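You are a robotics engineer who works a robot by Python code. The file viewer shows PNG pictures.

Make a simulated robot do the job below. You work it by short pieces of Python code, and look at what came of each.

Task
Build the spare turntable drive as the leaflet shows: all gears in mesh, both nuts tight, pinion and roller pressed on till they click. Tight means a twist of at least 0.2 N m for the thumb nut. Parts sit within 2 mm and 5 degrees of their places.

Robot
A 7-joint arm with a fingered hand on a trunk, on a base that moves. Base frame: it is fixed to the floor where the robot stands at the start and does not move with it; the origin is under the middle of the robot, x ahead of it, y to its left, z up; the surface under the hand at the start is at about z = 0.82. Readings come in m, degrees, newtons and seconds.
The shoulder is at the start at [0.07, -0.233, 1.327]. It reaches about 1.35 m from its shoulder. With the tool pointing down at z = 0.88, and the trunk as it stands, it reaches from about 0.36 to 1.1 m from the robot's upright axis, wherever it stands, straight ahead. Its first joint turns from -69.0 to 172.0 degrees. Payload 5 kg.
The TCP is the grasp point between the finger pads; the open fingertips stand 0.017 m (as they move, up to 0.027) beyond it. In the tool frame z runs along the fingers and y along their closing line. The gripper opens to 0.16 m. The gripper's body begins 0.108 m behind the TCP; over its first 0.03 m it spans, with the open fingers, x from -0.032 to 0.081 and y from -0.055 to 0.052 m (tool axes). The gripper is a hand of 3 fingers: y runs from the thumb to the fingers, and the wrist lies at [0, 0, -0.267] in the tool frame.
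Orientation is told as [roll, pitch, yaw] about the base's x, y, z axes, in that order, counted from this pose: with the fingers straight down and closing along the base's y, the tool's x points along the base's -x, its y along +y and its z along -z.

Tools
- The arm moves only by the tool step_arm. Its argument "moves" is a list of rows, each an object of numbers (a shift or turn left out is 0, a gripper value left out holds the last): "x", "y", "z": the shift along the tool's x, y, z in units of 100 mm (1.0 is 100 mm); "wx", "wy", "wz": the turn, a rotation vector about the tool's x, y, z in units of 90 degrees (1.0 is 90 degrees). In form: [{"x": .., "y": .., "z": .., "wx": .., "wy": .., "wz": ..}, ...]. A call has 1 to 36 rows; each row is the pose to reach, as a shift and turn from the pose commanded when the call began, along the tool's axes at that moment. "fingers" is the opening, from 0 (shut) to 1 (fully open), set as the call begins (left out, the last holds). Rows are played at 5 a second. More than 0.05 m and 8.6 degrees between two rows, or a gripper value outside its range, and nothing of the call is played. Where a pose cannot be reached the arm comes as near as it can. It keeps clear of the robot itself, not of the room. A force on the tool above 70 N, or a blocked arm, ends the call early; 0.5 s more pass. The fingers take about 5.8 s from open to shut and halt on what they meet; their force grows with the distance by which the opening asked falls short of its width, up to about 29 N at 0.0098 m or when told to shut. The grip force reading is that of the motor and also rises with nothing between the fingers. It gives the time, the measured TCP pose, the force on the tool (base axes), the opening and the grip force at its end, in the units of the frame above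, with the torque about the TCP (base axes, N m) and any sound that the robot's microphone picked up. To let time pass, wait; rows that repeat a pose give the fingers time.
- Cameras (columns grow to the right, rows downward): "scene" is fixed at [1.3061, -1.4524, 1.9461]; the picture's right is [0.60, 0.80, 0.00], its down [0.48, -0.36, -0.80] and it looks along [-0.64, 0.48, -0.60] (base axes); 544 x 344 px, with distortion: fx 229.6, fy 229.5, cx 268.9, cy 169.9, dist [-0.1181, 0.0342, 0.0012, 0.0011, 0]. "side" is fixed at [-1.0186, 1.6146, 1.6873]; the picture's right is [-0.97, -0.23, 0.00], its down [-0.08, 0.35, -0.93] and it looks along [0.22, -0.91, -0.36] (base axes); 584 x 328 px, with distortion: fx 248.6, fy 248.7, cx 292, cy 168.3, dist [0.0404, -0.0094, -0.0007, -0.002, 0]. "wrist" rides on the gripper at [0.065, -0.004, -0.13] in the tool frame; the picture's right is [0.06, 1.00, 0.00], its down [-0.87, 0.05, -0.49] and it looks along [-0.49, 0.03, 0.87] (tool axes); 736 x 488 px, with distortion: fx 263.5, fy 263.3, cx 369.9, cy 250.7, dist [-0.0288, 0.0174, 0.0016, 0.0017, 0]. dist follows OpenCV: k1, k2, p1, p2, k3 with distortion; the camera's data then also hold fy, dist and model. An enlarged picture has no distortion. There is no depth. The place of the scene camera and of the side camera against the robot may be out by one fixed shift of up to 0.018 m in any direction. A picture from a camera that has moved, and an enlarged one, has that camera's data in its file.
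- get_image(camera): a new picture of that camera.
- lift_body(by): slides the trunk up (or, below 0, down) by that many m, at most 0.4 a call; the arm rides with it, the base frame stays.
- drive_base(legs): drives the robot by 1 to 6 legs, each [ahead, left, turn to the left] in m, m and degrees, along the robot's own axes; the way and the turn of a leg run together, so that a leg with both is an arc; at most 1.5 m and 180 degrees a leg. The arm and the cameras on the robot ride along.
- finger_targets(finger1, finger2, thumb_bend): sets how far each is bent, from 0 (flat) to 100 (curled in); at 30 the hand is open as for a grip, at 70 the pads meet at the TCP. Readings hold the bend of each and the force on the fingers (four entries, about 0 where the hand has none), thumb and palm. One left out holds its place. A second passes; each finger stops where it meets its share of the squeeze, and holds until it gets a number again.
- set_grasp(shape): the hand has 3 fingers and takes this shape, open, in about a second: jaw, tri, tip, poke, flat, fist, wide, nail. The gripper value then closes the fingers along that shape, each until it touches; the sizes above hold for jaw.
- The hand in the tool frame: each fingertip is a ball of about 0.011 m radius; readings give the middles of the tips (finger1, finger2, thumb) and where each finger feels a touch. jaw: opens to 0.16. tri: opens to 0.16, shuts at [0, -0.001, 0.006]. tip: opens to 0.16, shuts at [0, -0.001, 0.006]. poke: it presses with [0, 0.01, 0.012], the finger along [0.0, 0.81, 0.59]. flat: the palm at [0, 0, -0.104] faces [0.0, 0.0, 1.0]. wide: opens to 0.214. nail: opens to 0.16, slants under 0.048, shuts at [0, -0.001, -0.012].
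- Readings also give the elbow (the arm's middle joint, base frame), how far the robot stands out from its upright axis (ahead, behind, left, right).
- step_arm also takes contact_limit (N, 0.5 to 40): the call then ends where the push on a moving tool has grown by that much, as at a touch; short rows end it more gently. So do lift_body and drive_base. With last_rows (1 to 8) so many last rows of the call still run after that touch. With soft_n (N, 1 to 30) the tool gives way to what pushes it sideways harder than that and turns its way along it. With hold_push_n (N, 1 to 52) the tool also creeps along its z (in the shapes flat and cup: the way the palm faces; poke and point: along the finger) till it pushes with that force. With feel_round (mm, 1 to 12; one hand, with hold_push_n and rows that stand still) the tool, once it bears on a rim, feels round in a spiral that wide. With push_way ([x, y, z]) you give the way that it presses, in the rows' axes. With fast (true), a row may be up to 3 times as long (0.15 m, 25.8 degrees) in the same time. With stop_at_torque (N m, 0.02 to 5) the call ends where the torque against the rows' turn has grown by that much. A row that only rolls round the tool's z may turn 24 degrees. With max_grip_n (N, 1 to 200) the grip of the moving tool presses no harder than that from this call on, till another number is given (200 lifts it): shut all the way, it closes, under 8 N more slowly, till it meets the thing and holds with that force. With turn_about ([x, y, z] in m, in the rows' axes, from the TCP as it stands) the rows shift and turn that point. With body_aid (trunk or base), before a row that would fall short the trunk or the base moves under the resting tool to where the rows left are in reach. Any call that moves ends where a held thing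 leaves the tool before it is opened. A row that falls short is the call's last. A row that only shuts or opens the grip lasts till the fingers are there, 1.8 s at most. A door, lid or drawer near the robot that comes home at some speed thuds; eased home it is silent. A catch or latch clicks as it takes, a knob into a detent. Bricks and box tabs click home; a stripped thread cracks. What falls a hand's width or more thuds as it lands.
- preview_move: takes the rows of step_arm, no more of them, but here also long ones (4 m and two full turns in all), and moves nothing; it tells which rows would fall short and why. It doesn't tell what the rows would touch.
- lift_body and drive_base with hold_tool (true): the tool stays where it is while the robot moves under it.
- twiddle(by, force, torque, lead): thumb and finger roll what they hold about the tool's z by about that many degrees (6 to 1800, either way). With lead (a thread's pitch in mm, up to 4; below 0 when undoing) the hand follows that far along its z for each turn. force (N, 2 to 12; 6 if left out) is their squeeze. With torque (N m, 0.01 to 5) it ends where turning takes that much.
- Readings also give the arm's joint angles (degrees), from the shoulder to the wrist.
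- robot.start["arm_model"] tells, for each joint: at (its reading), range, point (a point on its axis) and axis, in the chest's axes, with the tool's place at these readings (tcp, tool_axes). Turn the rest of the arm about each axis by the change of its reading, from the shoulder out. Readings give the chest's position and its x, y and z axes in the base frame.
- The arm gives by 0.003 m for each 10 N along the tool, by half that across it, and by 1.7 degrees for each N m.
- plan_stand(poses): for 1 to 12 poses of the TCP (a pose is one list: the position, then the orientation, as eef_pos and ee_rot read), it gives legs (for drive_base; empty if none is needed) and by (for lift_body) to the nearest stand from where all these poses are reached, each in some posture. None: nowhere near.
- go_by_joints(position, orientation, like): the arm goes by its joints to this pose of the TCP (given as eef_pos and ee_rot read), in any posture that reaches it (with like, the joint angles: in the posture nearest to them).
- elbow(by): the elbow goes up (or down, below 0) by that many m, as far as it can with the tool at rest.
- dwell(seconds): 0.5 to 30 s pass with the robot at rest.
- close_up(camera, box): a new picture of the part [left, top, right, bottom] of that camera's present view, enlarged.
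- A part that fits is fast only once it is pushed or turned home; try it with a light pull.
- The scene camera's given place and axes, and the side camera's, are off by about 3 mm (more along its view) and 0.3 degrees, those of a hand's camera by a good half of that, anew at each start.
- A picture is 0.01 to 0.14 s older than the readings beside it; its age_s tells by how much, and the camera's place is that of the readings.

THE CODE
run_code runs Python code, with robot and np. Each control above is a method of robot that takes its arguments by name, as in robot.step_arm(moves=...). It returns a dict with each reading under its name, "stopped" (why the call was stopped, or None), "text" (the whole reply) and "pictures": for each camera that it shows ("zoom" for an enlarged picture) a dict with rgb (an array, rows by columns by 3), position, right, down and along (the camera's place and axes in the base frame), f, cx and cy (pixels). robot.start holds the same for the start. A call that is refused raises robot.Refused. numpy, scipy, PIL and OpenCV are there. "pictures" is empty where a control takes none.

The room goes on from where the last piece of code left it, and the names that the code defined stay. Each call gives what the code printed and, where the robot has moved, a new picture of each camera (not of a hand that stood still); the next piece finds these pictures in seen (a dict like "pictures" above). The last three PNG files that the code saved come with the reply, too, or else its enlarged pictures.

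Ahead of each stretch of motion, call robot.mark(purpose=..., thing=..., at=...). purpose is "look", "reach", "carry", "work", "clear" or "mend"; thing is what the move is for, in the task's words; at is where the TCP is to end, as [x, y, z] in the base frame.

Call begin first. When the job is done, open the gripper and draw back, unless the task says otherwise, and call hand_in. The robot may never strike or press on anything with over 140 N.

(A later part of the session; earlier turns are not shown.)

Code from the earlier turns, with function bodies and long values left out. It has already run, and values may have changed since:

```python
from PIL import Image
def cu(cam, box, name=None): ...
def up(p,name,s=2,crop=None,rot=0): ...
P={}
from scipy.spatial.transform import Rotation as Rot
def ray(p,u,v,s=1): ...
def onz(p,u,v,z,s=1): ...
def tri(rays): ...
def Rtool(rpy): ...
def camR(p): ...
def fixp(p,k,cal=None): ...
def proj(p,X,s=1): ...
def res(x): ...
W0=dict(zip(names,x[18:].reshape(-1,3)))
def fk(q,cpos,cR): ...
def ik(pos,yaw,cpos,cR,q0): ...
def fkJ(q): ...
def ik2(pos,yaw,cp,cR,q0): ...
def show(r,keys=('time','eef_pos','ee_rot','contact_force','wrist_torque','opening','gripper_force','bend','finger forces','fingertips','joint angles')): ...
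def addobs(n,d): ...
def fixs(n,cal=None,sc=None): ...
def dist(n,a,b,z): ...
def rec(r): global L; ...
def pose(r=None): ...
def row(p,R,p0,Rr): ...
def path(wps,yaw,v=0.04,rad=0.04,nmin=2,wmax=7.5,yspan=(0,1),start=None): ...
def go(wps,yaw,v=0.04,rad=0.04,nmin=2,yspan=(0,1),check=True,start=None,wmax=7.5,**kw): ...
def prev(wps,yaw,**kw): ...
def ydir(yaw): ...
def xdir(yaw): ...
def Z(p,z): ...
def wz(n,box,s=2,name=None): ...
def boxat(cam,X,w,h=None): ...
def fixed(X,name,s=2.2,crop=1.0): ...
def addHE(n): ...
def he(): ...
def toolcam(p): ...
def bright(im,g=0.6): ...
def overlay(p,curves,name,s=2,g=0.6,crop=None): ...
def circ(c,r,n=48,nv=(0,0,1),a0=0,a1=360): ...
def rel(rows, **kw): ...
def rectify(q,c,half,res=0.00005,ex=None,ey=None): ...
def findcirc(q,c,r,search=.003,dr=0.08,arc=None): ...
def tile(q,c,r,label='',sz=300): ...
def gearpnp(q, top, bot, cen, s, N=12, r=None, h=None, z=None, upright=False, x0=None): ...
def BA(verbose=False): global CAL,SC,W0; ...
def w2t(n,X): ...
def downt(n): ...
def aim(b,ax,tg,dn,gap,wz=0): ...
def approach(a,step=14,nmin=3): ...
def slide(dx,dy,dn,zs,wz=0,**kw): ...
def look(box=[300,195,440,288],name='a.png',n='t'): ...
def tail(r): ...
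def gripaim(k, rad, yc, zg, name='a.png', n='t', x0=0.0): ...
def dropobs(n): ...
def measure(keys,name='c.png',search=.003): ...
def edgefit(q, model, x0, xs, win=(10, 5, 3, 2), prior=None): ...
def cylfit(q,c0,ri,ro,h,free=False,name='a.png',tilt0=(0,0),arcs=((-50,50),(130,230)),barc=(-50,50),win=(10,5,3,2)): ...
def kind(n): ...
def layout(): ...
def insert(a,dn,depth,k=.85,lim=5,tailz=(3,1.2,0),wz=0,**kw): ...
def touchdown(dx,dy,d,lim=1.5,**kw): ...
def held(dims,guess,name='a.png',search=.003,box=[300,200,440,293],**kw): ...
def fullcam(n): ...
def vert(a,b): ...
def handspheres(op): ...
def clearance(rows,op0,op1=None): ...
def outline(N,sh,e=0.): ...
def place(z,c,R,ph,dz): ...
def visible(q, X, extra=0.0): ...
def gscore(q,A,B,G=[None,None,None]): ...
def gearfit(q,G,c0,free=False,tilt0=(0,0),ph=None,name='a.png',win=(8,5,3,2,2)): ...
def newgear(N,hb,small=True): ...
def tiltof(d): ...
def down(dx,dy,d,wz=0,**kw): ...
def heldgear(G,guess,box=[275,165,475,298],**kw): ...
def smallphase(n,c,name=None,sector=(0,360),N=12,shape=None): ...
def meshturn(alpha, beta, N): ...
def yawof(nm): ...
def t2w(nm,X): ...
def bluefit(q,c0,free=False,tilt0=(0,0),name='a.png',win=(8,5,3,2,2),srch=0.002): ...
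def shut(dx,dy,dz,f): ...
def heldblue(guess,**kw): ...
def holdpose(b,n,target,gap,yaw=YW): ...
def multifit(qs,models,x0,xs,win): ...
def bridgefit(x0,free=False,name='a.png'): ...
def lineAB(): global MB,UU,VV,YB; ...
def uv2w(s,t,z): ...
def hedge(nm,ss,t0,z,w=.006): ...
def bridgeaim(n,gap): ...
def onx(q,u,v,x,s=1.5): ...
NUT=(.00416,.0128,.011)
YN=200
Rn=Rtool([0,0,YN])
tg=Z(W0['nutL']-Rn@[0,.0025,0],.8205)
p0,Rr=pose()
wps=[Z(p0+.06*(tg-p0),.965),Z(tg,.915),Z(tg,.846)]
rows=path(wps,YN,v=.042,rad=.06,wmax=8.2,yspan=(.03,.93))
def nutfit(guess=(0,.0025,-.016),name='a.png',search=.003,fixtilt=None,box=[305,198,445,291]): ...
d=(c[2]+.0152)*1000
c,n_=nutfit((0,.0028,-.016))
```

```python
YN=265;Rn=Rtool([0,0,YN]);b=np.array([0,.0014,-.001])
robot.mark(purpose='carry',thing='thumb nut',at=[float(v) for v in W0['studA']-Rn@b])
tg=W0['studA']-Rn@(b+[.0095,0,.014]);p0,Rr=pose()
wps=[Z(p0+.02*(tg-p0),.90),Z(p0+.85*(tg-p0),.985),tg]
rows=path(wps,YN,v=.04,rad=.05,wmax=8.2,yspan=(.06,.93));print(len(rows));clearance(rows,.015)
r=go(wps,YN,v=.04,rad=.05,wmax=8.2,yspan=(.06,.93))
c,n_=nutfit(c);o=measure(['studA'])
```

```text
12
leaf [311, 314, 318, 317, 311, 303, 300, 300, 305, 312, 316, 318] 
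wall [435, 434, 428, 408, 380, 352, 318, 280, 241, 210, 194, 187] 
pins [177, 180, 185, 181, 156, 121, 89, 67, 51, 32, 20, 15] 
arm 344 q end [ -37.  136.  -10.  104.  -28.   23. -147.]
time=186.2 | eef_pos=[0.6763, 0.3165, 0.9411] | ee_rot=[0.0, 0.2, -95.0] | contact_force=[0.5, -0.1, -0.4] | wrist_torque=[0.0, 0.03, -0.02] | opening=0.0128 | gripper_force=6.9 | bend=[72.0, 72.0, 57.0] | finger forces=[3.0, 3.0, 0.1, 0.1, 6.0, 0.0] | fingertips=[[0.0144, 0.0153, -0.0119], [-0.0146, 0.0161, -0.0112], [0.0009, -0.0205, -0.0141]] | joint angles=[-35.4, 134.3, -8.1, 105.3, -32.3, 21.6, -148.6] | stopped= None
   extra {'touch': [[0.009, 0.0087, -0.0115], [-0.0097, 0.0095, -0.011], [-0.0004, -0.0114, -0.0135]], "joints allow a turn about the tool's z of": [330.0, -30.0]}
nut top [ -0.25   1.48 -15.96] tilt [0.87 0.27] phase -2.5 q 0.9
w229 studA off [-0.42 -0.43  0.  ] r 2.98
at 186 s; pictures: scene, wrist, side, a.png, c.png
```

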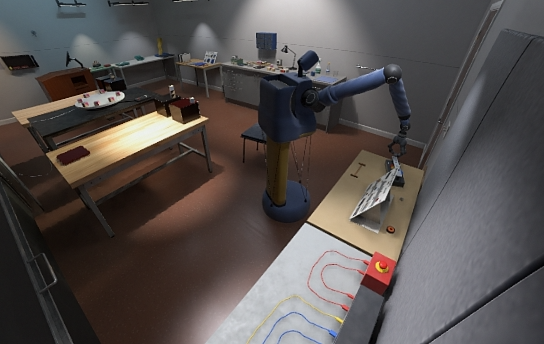

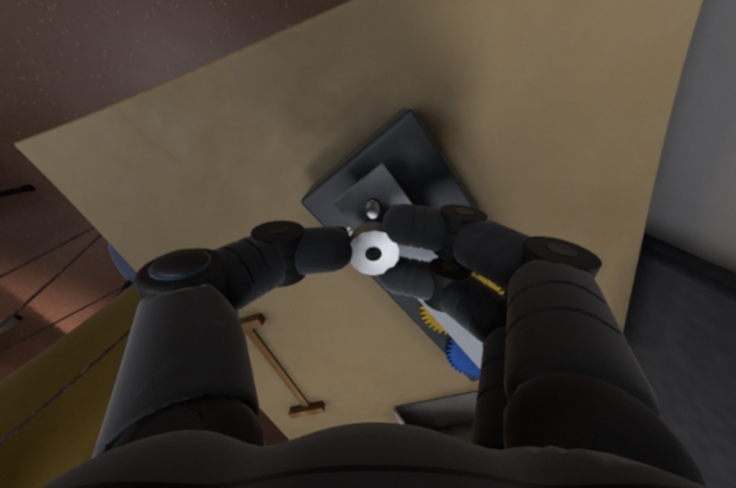

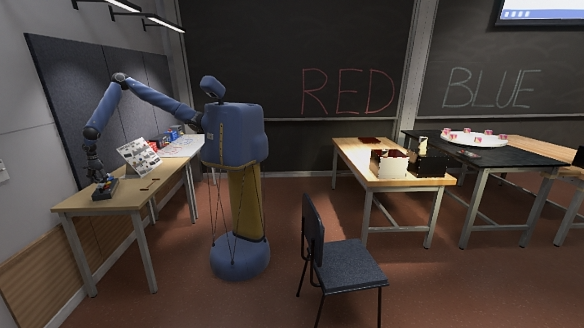

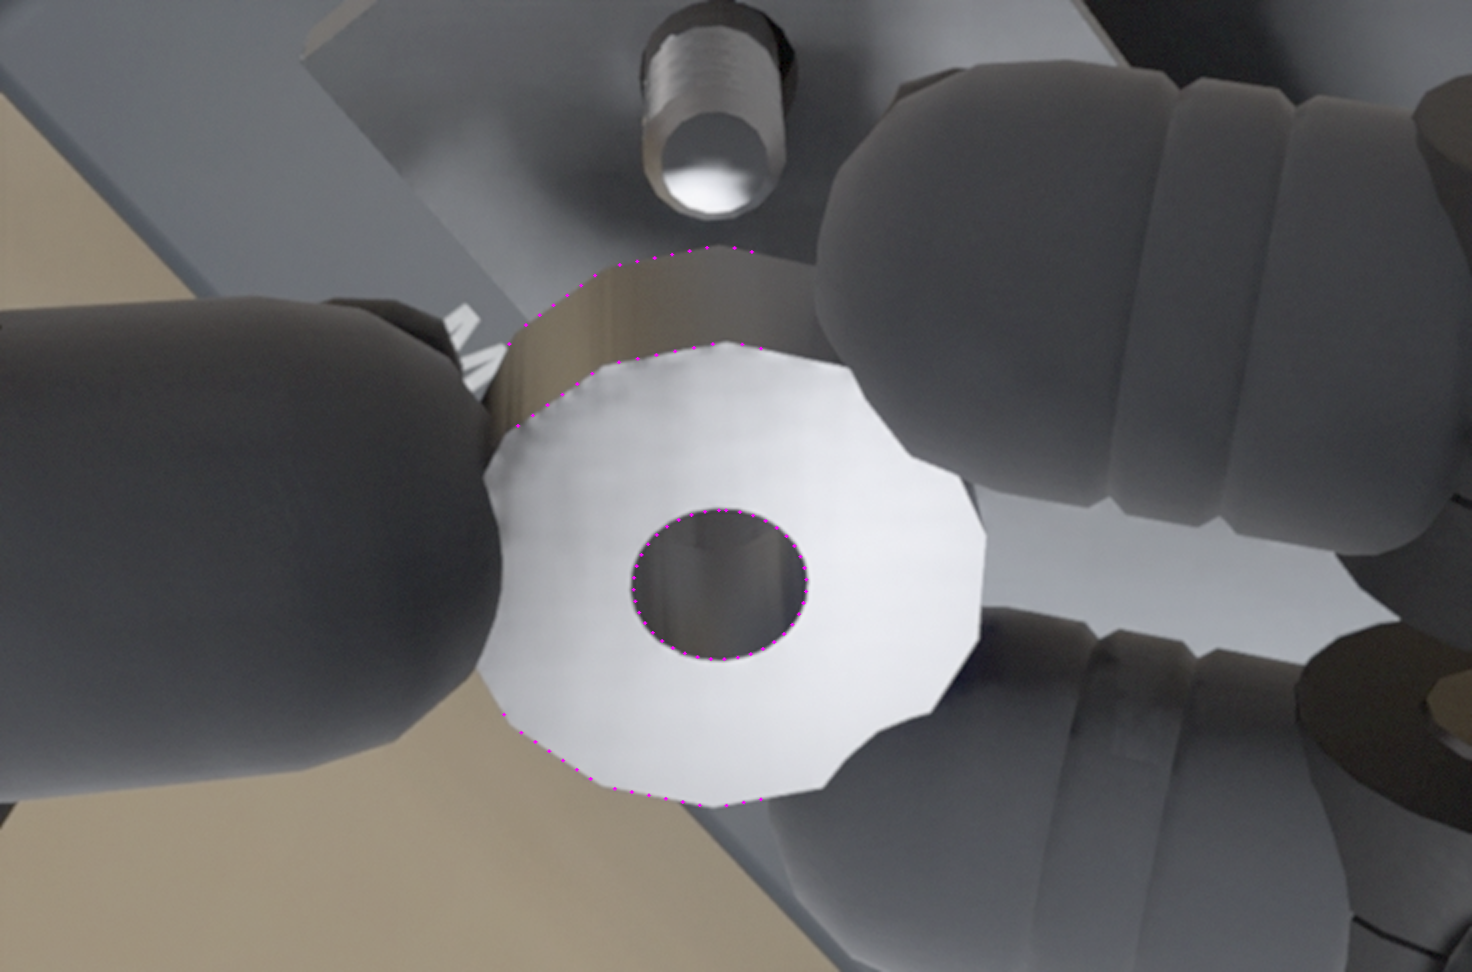

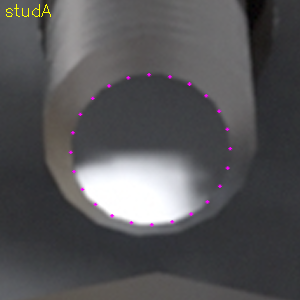

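```python
BA();n=o['studA'][0];print(w2t(n,W0['studA'])*1000,downt(n))
wz('e',[315,150,445,236],s=1);wz('e2',[285,95,495,234],s=1);q=fixs('e');q2=fixs('e2')
def seg(a,b,n,e): t=(np.linspace(0,1,n)+e*.1)[:,None];return a*(1-t)+b*t
def plateA(x,e,z=.9174): # s_end, t+, t-
    return np.vstack([seg(uv2w(x[0],x[1]-.002,z),uv2w(x[0],x[2]+.002,z),30,e)-[0,0,.006],seg(uv2w(x[0]+.002,x[1],z),uv2w(x[0]+.02,x[1],z),25,e)-[0,0,.006],seg(uv2w(x[0]+.002,x[2],z),uv2w(x[0]+.012,x[2],z),15,e)])
xe,ql=multifit([q],[plateA],[-.0165,.019,-.019],[.001]*3,(8,4,2,2));print(xe*1000,ql)
Image.fromarray(np.vstack([overlay(q,[plateA(xe,0)],None),overlay(q2,[],None)])).save('a.png')
```

```text
wrist [-0.6 -1.1 -0.1 -1.4  2.6  0.2] sd [0.4 0.9 1.5 0.8 1.  0.8] worst [('studB', 'scA', 2.0), ('studB', 'sideB', 1.3), ('motor', 'scA', 1.2)] last [ 0.2 -0.2 -0.   0.1  0.1  0. ]
[ 9.8491  0.9652 13.6295] [-0.002 -0.002  1.   ]
numpy/_core/fromnumeric.py:3860: RuntimeWarning: Mean of empty slice.
  return _methods._mean(a, axis=axis, dtype=dtype,
numpy/_core/_methods.py:144: RuntimeWarning: invalid value encountered in scalar divide
  ret = ret.dtype.type(ret / rcount)
[-16.4905 435.1473 190.5743] nan
at 186 s; pictures: a.png
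```

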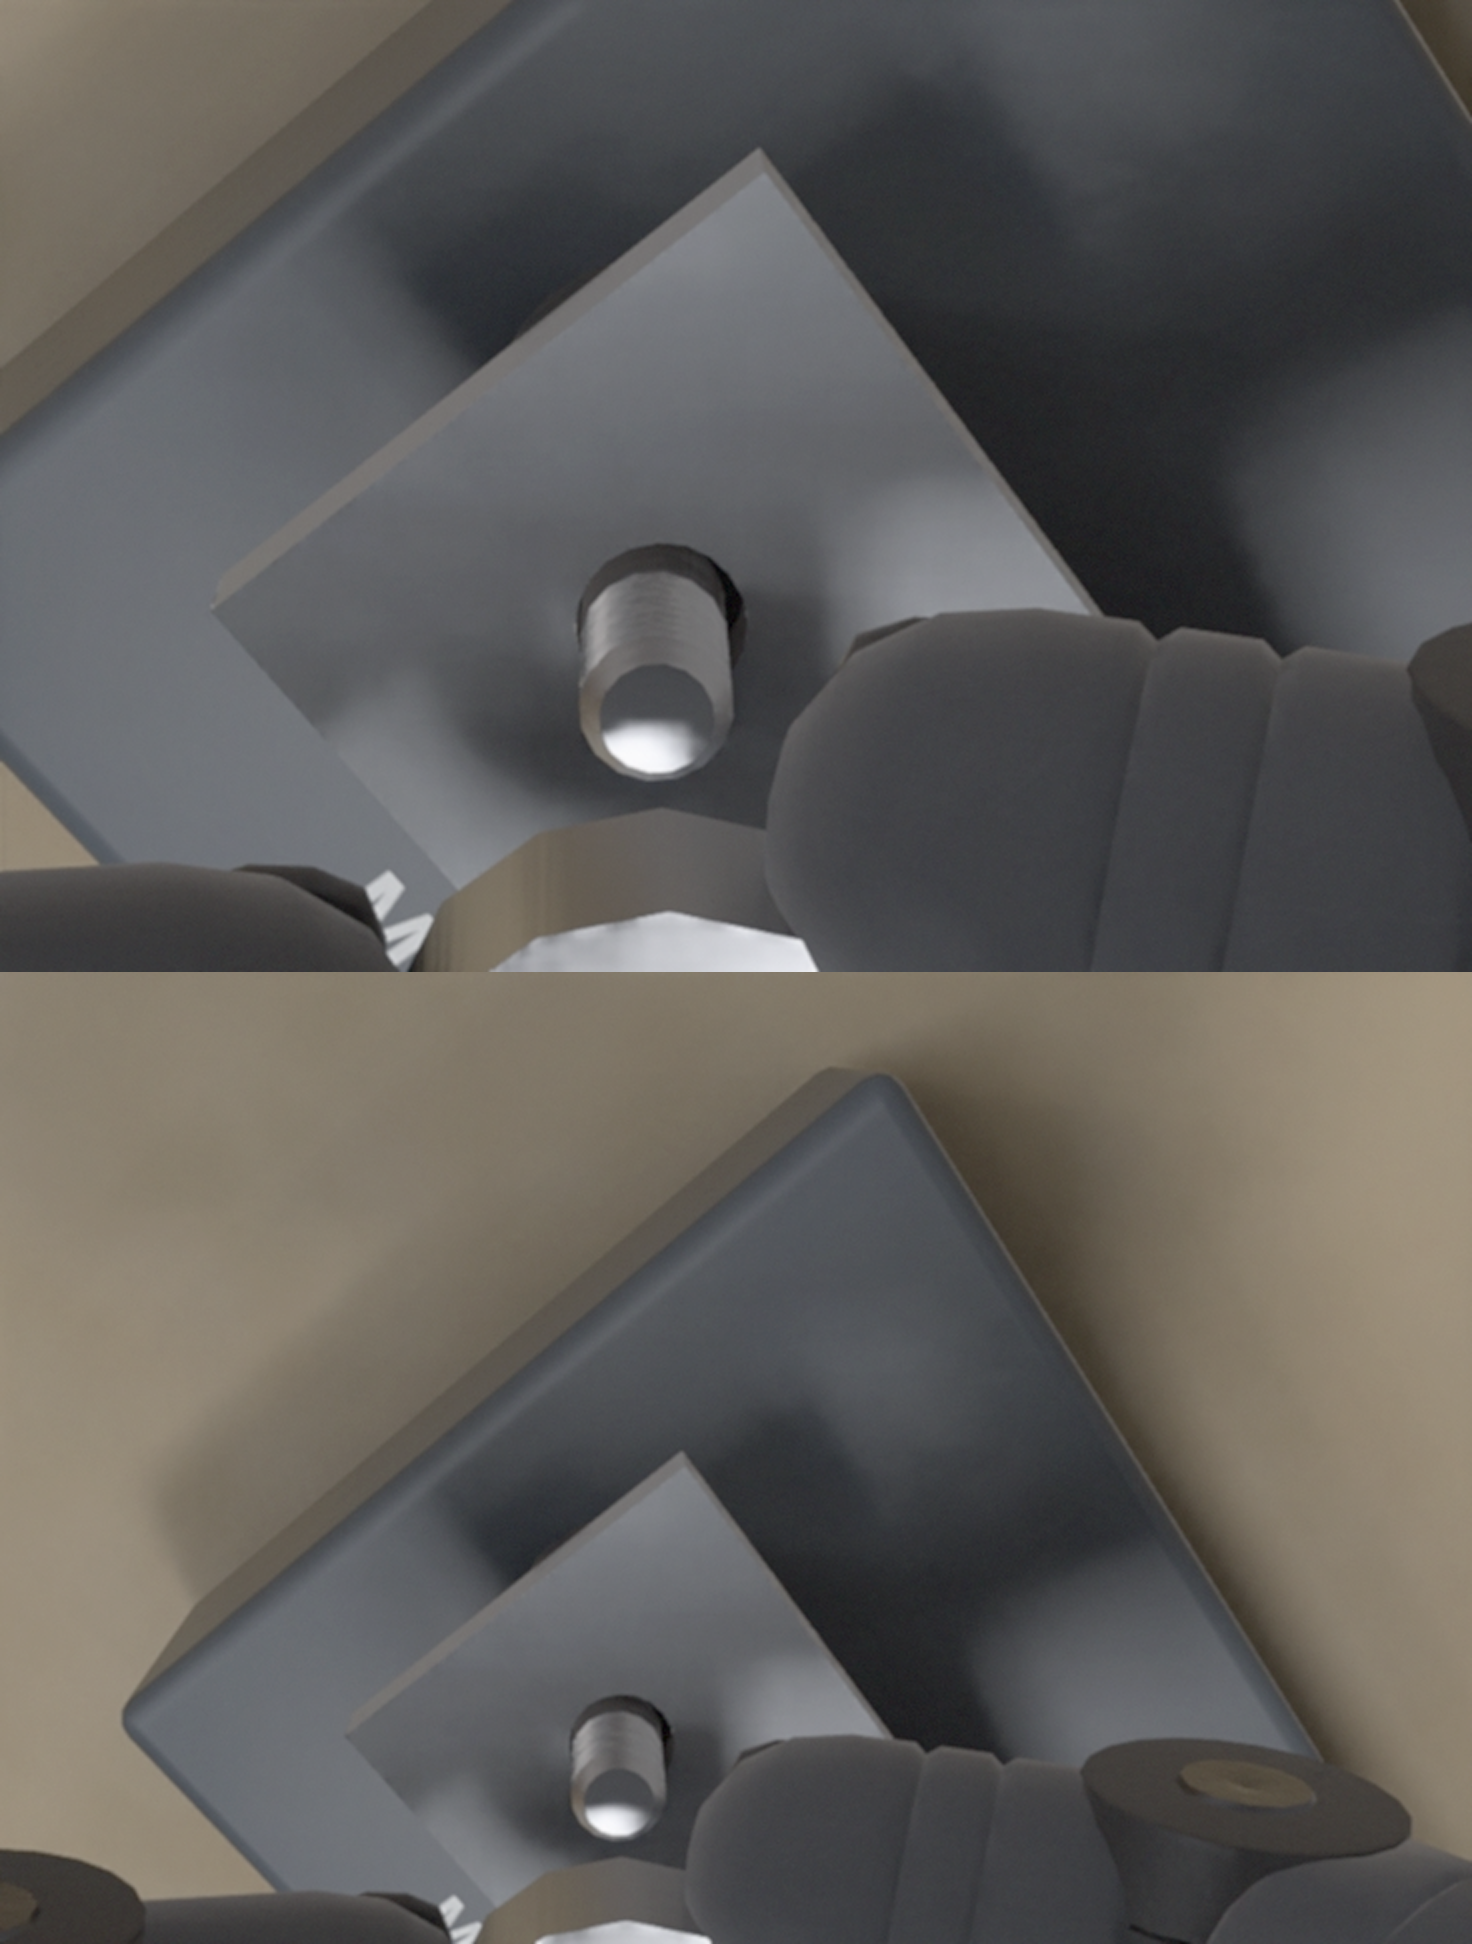

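```python
def refA(x,e):
    z=.9114;h=.868
    return np.vstack([seg(uv2w(x[0],.017,z),uv2w(x[0],-.017,z),30,e),seg(uv2w(-.015,x[1],z),uv2w(-.003,x[1],z),25,e),seg(uv2w(-.024,x[2],h),uv2w(-.015,x[2],h),15,e),seg(uv2w(-.022,x[3],h),uv2w(.015,x[3],h),20,e),seg(uv2w(x[4],-.045,h),uv2w(x[4],.045,h),25,e)])
xe,ql=edgefit(q2,lambda x:(refA(x,0),refA(x,.02)),[-.0165,.019,-.0545,.0545,-.03],[.001]*5,(7,3,2,2));print(xe*1000,ql)
overlay(q2,[refA(xe,0)],'b.png')
b=c+n_*.016;a=aim(b,n_,w2t(n,W0['studA']),downt(n),.0025);print(b,a)
if ql>.7:
    r=rel(approach(a,nmin=4))
    c,n_=nutfit(c)
    wz('e2',[285,100,495,239],s=1);q2=fixs('e2')
    dx,ql=edgefit(q2,lambda x:(refA(xe,0)+x,refA(xe,.02)+x),[0,0,0],[.001]*3,(7,3,2,2),prior=lambda x:x/.002);print(dx*1000,ql);overlay(q2,[refA(xe,0)+dx],'c.png')
    b=c+n_*.016;a=aim(b,n_,w2t('e2',W0['studA']+dx),downt('e2'),0);print(b,a)
```

```text
[-16.5501  19.9875 -54.1166  55.0161 -29.3191] 0.9739130434782609
[-0.0002  0.0012  0.    ] [10.0315 -0.2639 11.1133 -0.0022 -0.7492 -0.3865]
time=187.4 | eef_pos=[0.6772, 0.327, 0.9318] | ee_rot=[0.6, -0.4, -95.0] | contact_force=[0.0, -0.2, -0.2] | wrist_torque=[-0.03, 0.02, 0.03] | opening=0.0128 | gripper_force=7.3 | bend=[72.0, 72.0, 57.0] | finger forces=[3.1, 2.9, 0.1, 0.0, 6.1, 0.0] | fingertips=[[0.0144, 0.0153, -0.0119], [-0.0146, 0.0161, -0.0112], [0.0009, -0.0205, -0.0141]] | joint angles=[-38.0, 135.0, -6.5, 104.1, -32.2, 21.3, -147.8] | stopped= None
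   extra {'touch': [[0.0092, 0.0087, -0.0115], [-0.0092, 0.0101, -0.0118], [0.0001, -0.0112, -0.0135]], "joints allow a turn about the tool's z of": [330.0, -30.0]}
nut top [ -0.07   1.58 -16.1 ] tilt [1.03 0.28] phase -2.6 q 1.0
[-1.0134  0.321   0.5324] 0.7346989966555184
[ 0.      0.0013 -0.0001] [ 1.0419 -0.218   2.1924  0.0036 -0.3022  0.1153]
at 187 s; pictures: scene, wrist, side, b.png, a.png, c.png
```

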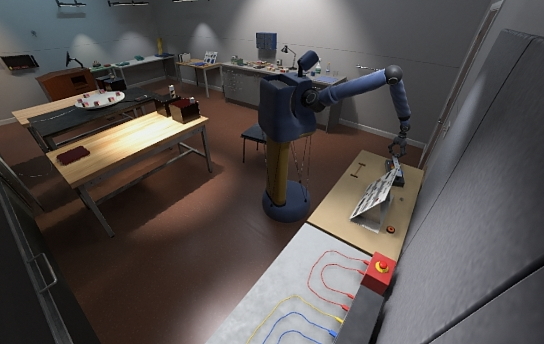

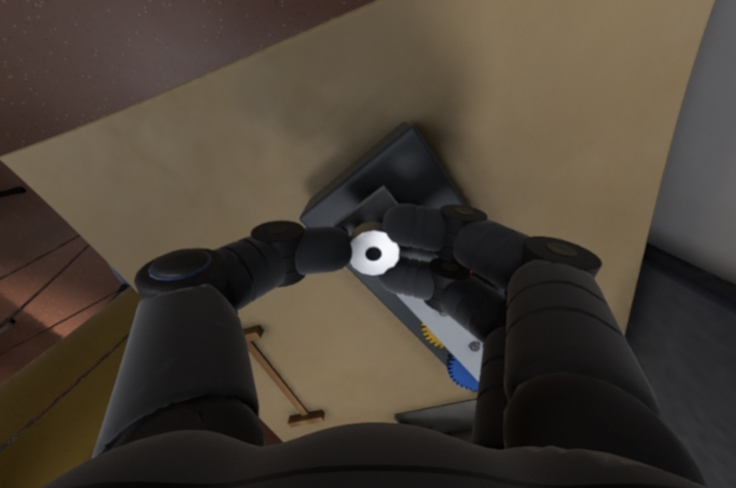

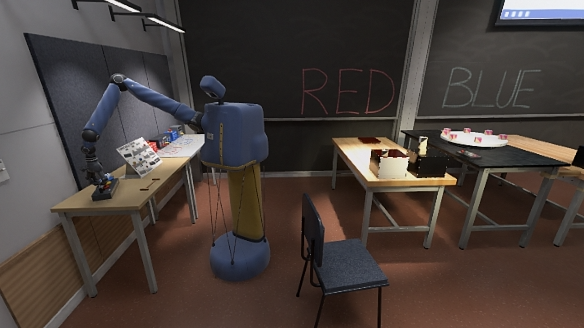

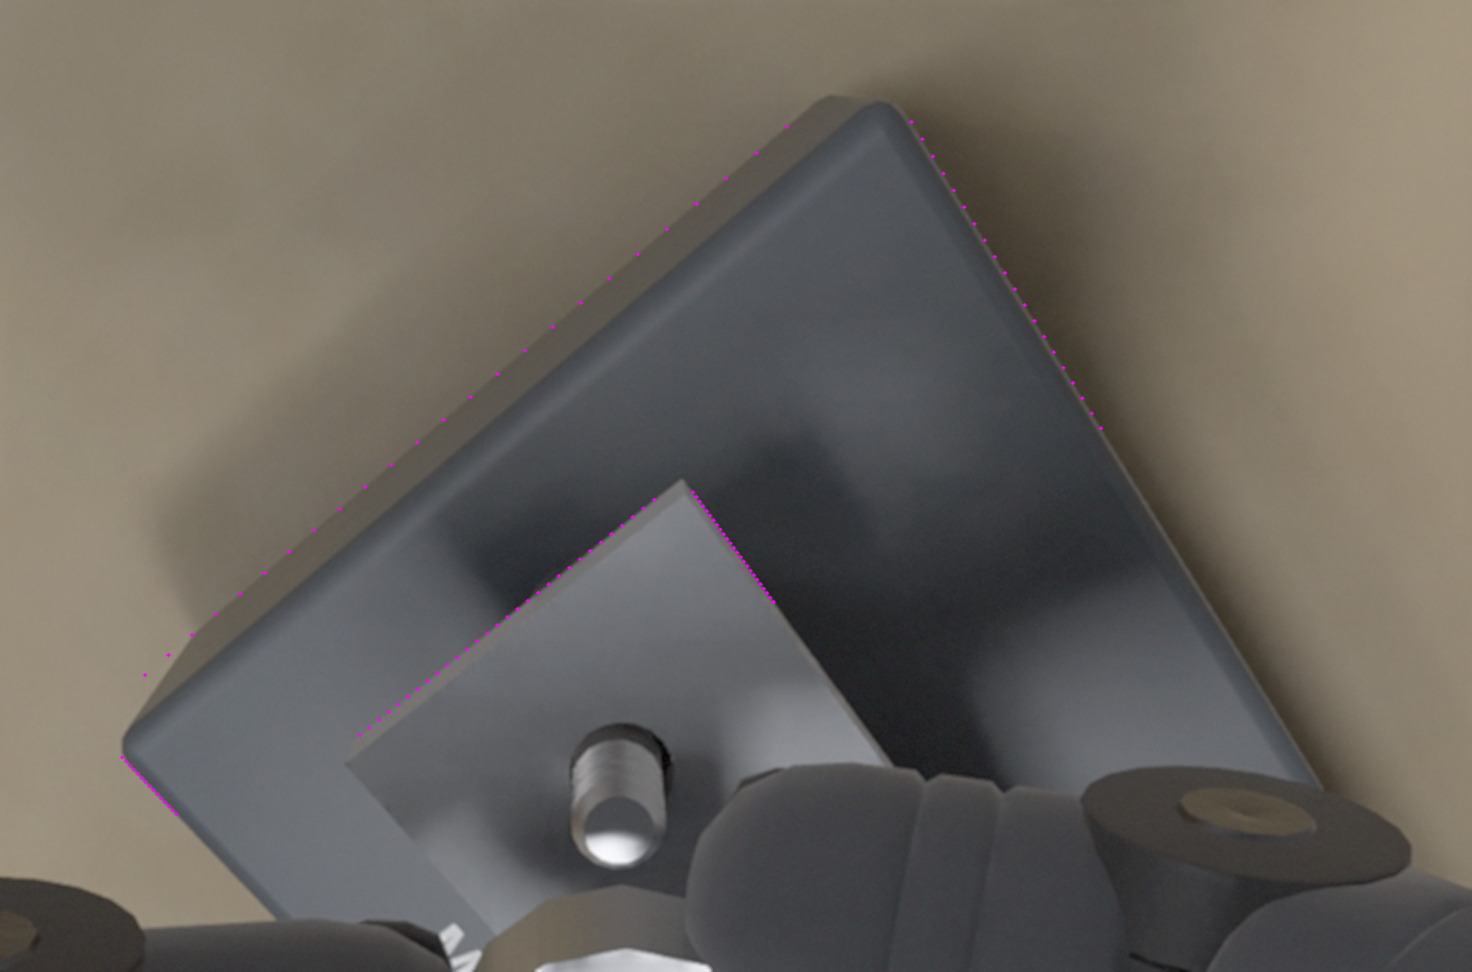

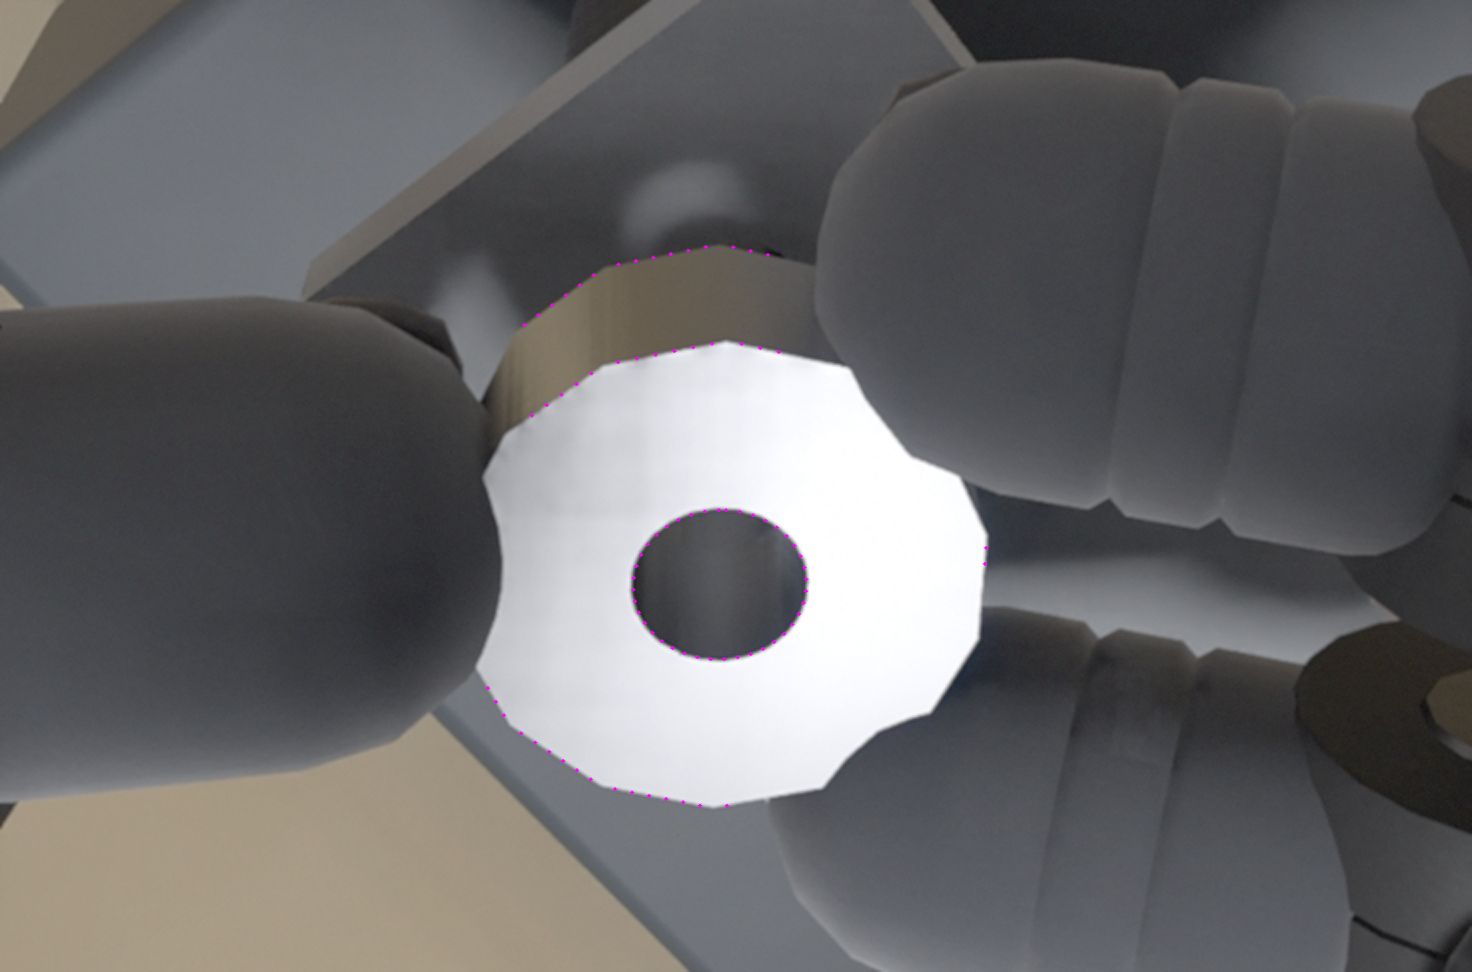

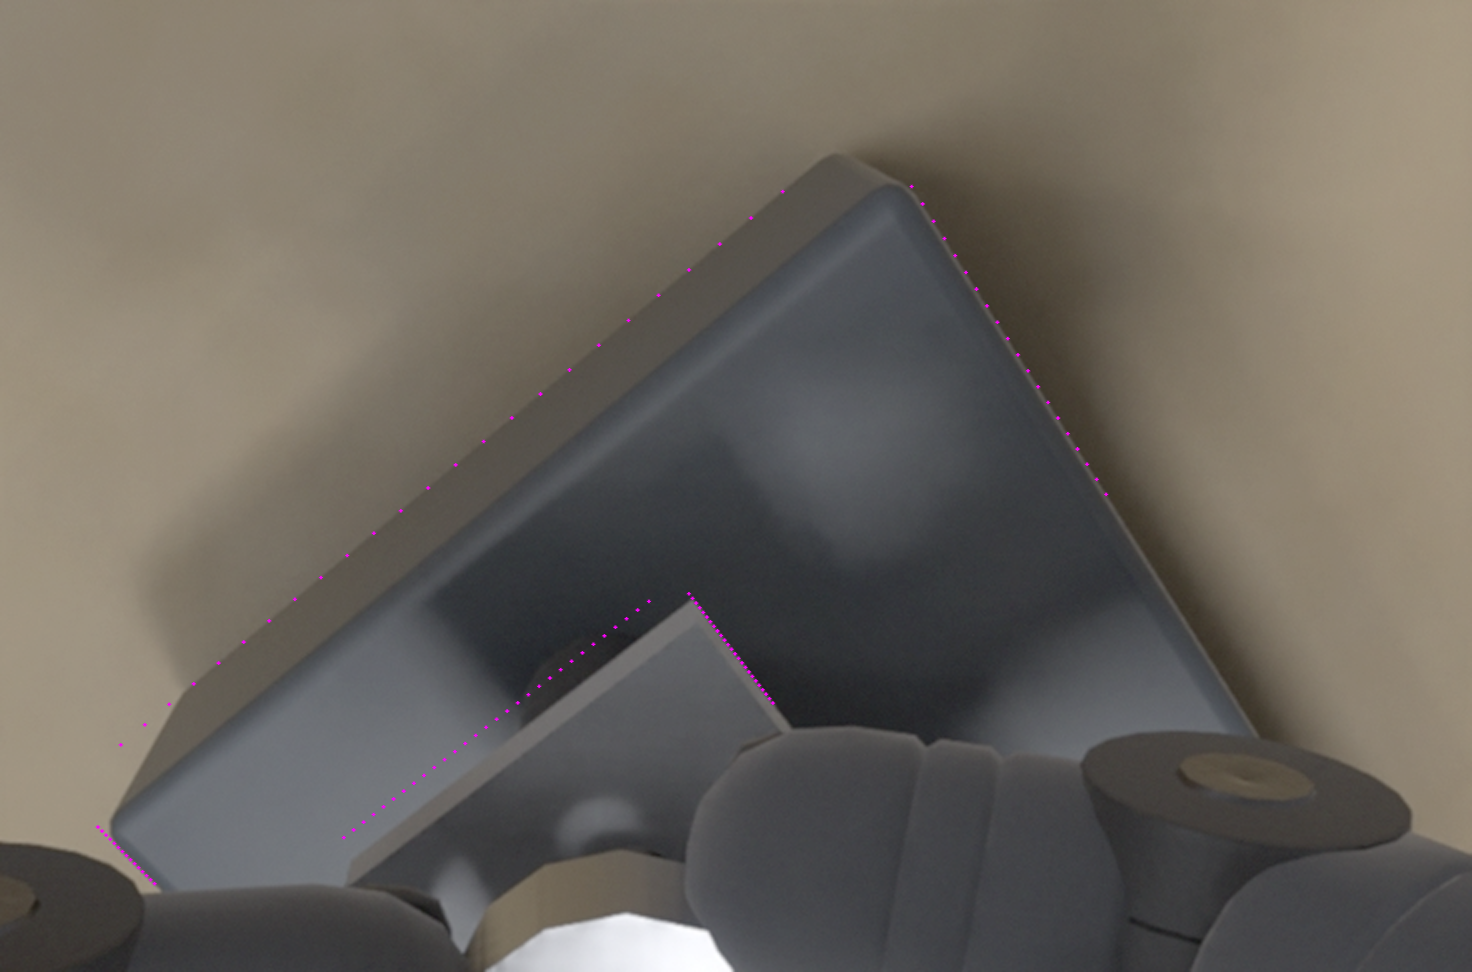

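```python
dx,ql=edgefit(q2,lambda x:(refA(xe,0)[:-25]+x,refA(xe,.02)[:-25]+x),[0,0,0],[.001]*3,(7,3,2,2),prior=lambda x:x/.002);print(dx*1000,ql)
a=aim(b,n_,w2t('e2',W0['studA']+dx),downt('e2'),0);print(b,a)
```

```text
[-0.3126 -0.607   0.5434] 0.8039215686274509
[ 0.      0.0013 -0.0001] [ 0.178   0.5605  2.1972  0.0036 -0.3022  0.1153]
at 187 s; pictures: none, as the robot has not moved
```

```python
dn=downt('e2')
r=rel([[.2+dn[0]*z,.55+dn[1]*z,z,0,-.2,0] for z in (.6,1.8,3,4.2,5.4,6.6,7.8,9,10.2,11.4,12.6)],contact_limit=2)
def chkA():
    global c,n_
    c,n_=nutfit(c);wz('e2',[285,100,495,239],s=1);q2=fixs('e2')
    dx,ql=edgefit(q2,lambda x:(refA(xe,0)[:-25]+x,refA(xe,.02)[:-25]+x),[0,0,0],[.001]*3,(7,3,2,2),prior=lambda x:x/.002);print(dx*1000,ql)
    print('nut bottom - stud top',(t2w('e2',c+n_*.016)-W0['studA']-dx)*1000,'down',downt('e2'),n_)
chkA()
```

```text
time=189.4 | eef_pos=[0.6784, 0.3272, 0.9238] | ee_rot=[0.6, -0.4, -95.0] | contact_force=[1.5, -2.5, -1.2] | wrist_torque=[0.01, 0.05, -0.01] | opening=0.0126 | gripper_force=7.4 | bend=[73.0, 72.0, 57.0] | finger forces=[2.9, 5.4, 0.1, 0.0, 5.6, 0.1] | fingertips=[[0.0144, 0.0153, -0.0119], [-0.0158, 0.0148, -0.0104], [0.0001, -0.0199, -0.0127]] | joint angles=[-38.9, 134.8, -6.3, 103.8, -31.9, 21.0, -147.8] | stopped= stopped in row 8: the force on the tool changed by as much as was asked; the commanded pose now lies on the row's line, as far along as the tool got
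   extra {'touch': [[0.0092, 0.0087, -0.0121], [-0.0088, 0.0101, -0.0106], [-0.0005, -0.0104, -0.0133]], "joints allow a turn about the tool's z of": [330.0, -30.0], 'stopped in row 8': "the force on the tool changed by as much as was asked; the commanded pose now lies on the row's line, as far along as the tool got"}
nut top [ -0.23   1.65 -16.06] tilt [ 0.69 -1.29] phase -1.9 q 0.97
[ 0.0702 -0.6554 -0.373 ] 0.8127777777777777
nut bottom - stud top [-0.2325  0.6434 -4.6848] down [ 0.0062 -0.0109  0.9999] [-0.0224 -0.0121  0.9997]
at 189 s; pictures: scene, wrist, side, a.png
```

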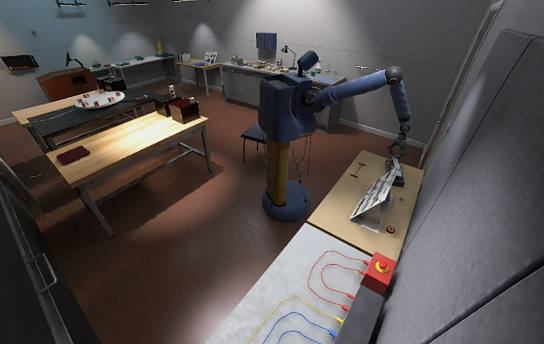

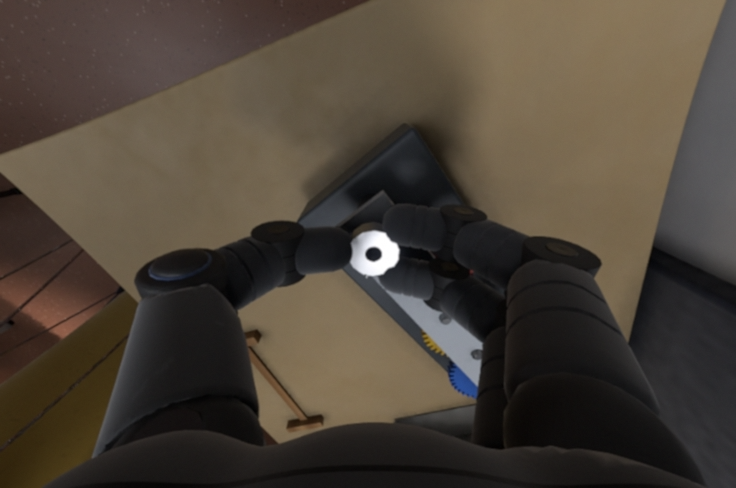

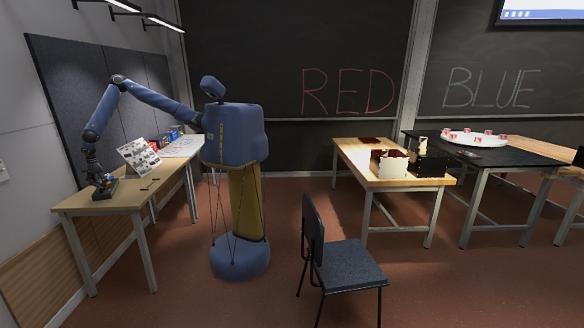

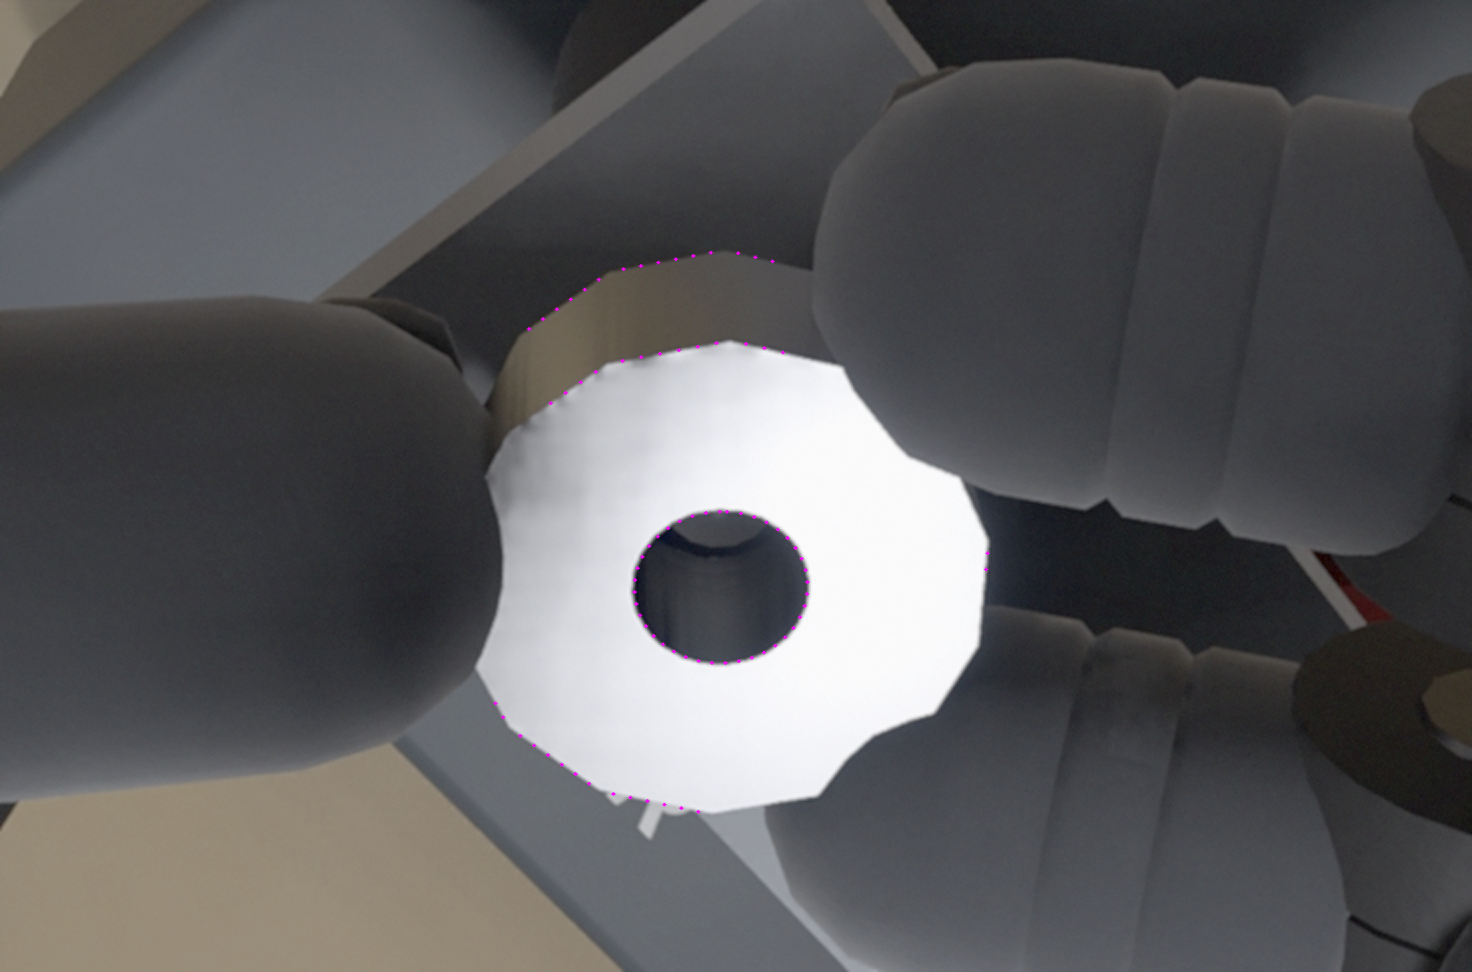

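```python
r=rel([[-.6,.3,z] for z in (.3,1.1,1.9,2.7,3.5,4.3,5.1)],contact_limit=4)
chkA()
```

```text
time=191.6 | eef_pos=[0.6783, 0.326, 0.9208] | ee_rot=[0.6, -0.4, -95.0] | contact_force=[1.9, 0.8, 1.7] | wrist_torque=[0.0, 0.03, 0.02] | opening=0.0125 | gripper_force=6.8 | bend=[73.0, 72.0, 57.0] | finger forces=[4.2, 4.8, 0.1, 0.0, 5.8, 0.0] | fingertips=[[0.0144, 0.0153, -0.0119], [-0.0158, 0.0148, -0.0104], [0.0005, -0.0193, -0.0151]] | joint angles=[-38.9, 134.8, -6.3, 103.9, -31.8, 20.8, -147.8] | stopped= stopped in row 7: the force on the tool changed by as much as was asked; the commanded pose now lies on the row's line, as far along as the tool got
   extra {'touch': [[0.009, 0.0087, -0.0121], [-0.0092, 0.0101, -0.011], [0.0003, -0.0101, -0.0132]], "joints allow a turn about the tool's z of": [330.0, -30.0], 'stopped in row 7': "the force on the tool changed by as much as was asked; the commanded pose now lies on the row's line, as far along as the tool got"}
nut top [ -0.13   1.68 -16.25] tilt [0.78 0.25] phase -1.7 q 0.89
[ 0.3419 -0.1717 -0.008 ] 0.868235294117647
nut bottom - stud top [-0.0513  0.479  -6.0624] down [ 0.0064 -0.0104  0.9999] [ 0.0044 -0.0137  0.9999]
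at 192 s; pictures: scene, wrist, side, a.png
```

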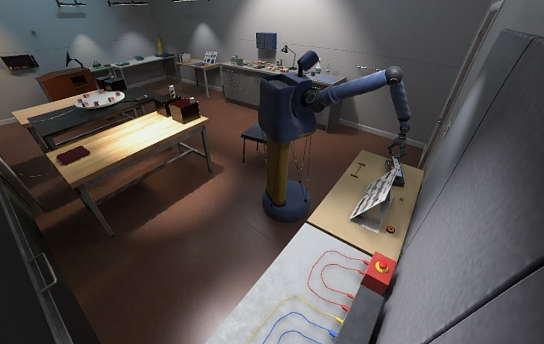

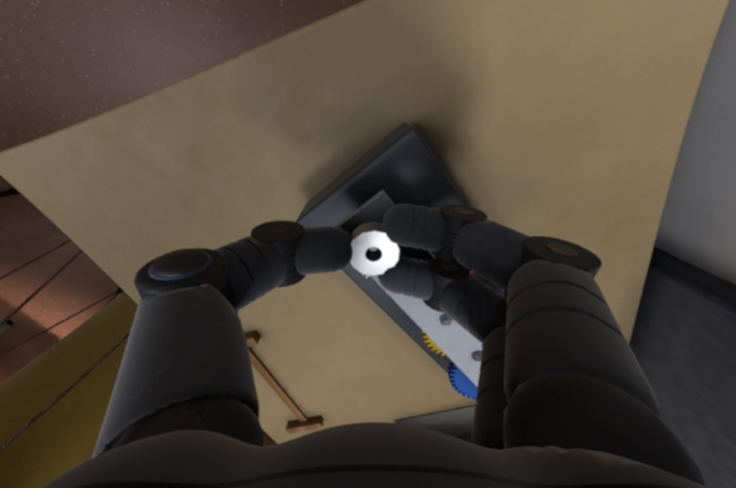

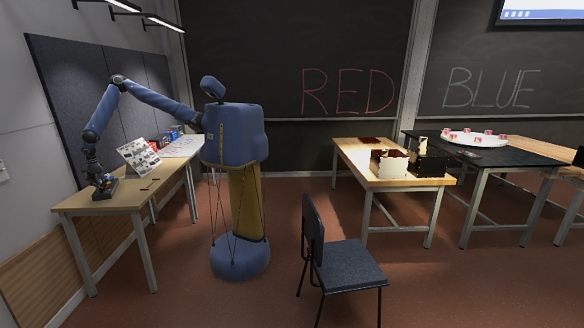

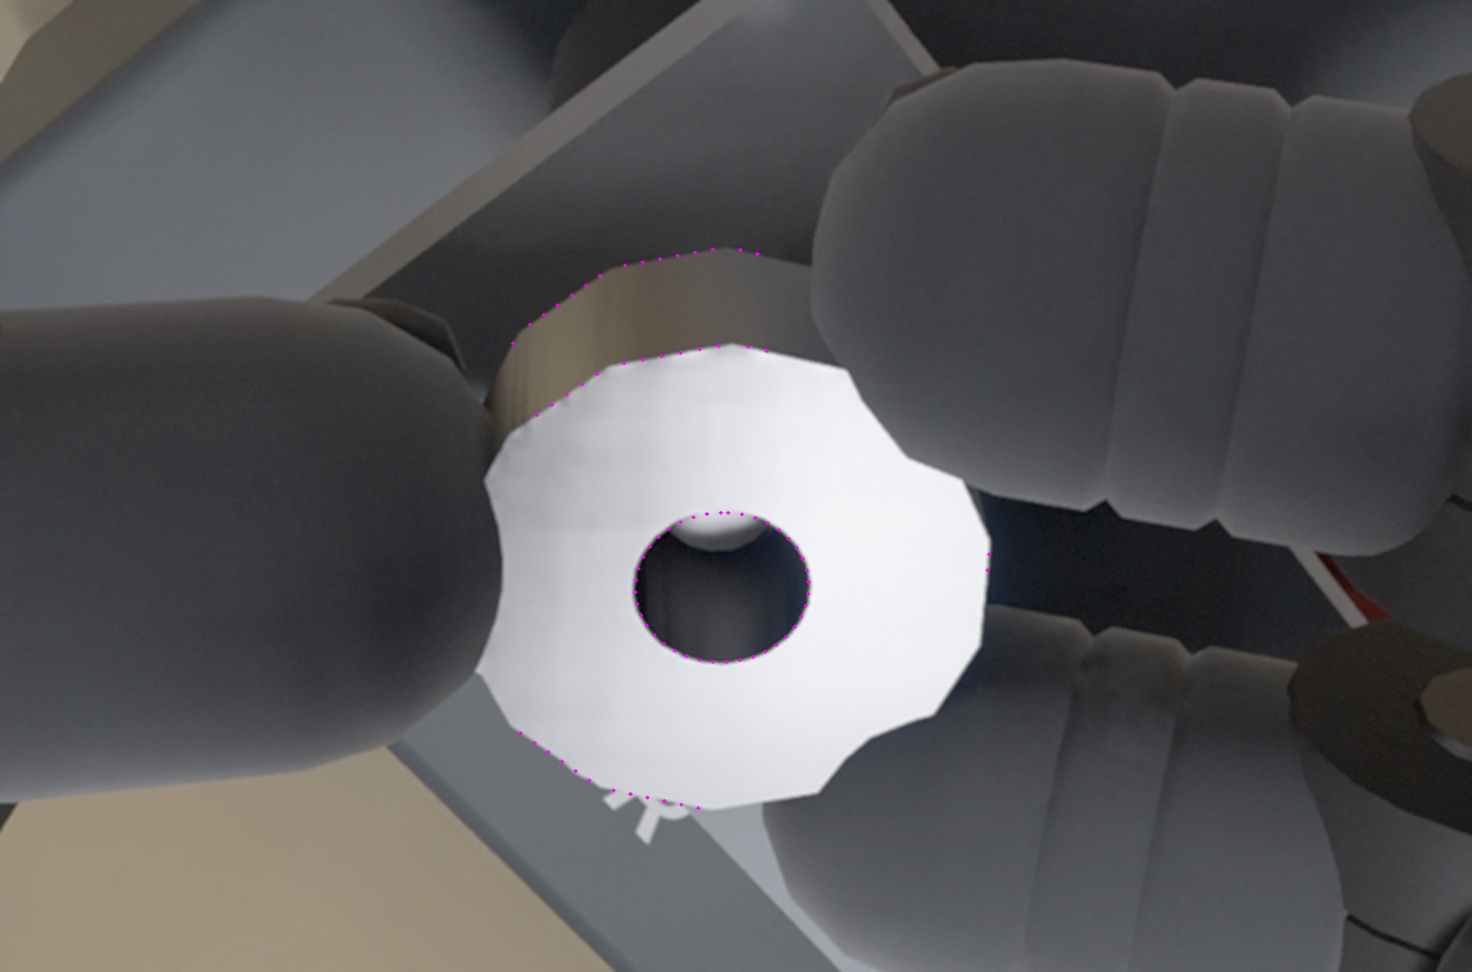

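```python
def spin(ang,ctr,ax=(0,0,1),shift=(0,0,0),lead=1.25,step=23,lead_in=0,sspan=(0,.25),**kw):
    ax=np.array(ax,float)/np.linalg.norm(ax)
    for n in range(2,37):
        w=np.minimum(1,np.minimum(np.arange(1,n+1),np.arange(n,0,-1))/2.5);w/=w.sum()
        if w.max()*abs(ang)<=step: break
    rows=[[0,0,0]]*lead_in
    for t in np.cumsum(w):
        s=np.array(shift)*np.clip((t-sspan[0])/(sspan[1]-sspan[0]),0,1)+ax*lead*ang*t/360;rows.append([*s,ang*t*ax[2],ang*t*ax[0],ang*t*ax[1]])
    return rel(rows,turn_about=[float(v) for v in ctr],**kw)
robot.mark(purpose='work',thing='thumb nut',at=[float(W0['studA'][0]),float(W0['studA'][1]),.918])
ctr=[0,.0015,-.012]
try: r=spin(312,ctr,downt('e2'),(.1,.3,.2),step=20,stop_at_torque=.12)
except robot.Refused as e:
    print('refused',e)
    try: r=spin(312,ctr,(0,0,1),(.1,.3,.2),step=20,stop_at_torque=.12)
    except robot.Refused as e: print('refused',e)
c,n_=nutfit(c)
```

```text
time=195.5 | eef_pos=[0.6776, 0.3254, 0.9211] | ee_rot=[0.7, -0.4, -47.0] | contact_force=[1.2, -1.1, 2.7] | wrist_torque=[0.02, 0.07, 0.01] | opening=0.0126 | gripper_force=7.3 | bend=[73.0, 73.0, 57.0] | finger forces=[4.4, 5.0, 0.0, 0.0, 7.1, 0.0] | fingertips=[[0.0144, 0.0153, -0.0119], [-0.0147, 0.0147, -0.0114], [0.0001, -0.0197, -0.0125]] | joint angles=[-48.6, 111.0, 29.5, 101.2, -66.8, 8.2, 150.6] | stopped= None
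   extra {'touch': [[0.0088, 0.009, -0.0126], [-0.0092, 0.0089, -0.0114], [-0.0001, -0.0112, -0.0122]], "joints allow a turn about the tool's z of": [20.0, -340.0]}
nut top [ -0.21   1.61 -16.84] tilt [0.59 0.74] phase -4.3 q 0.67
at 196 s; pictures: scene, wrist, side, a.png
```

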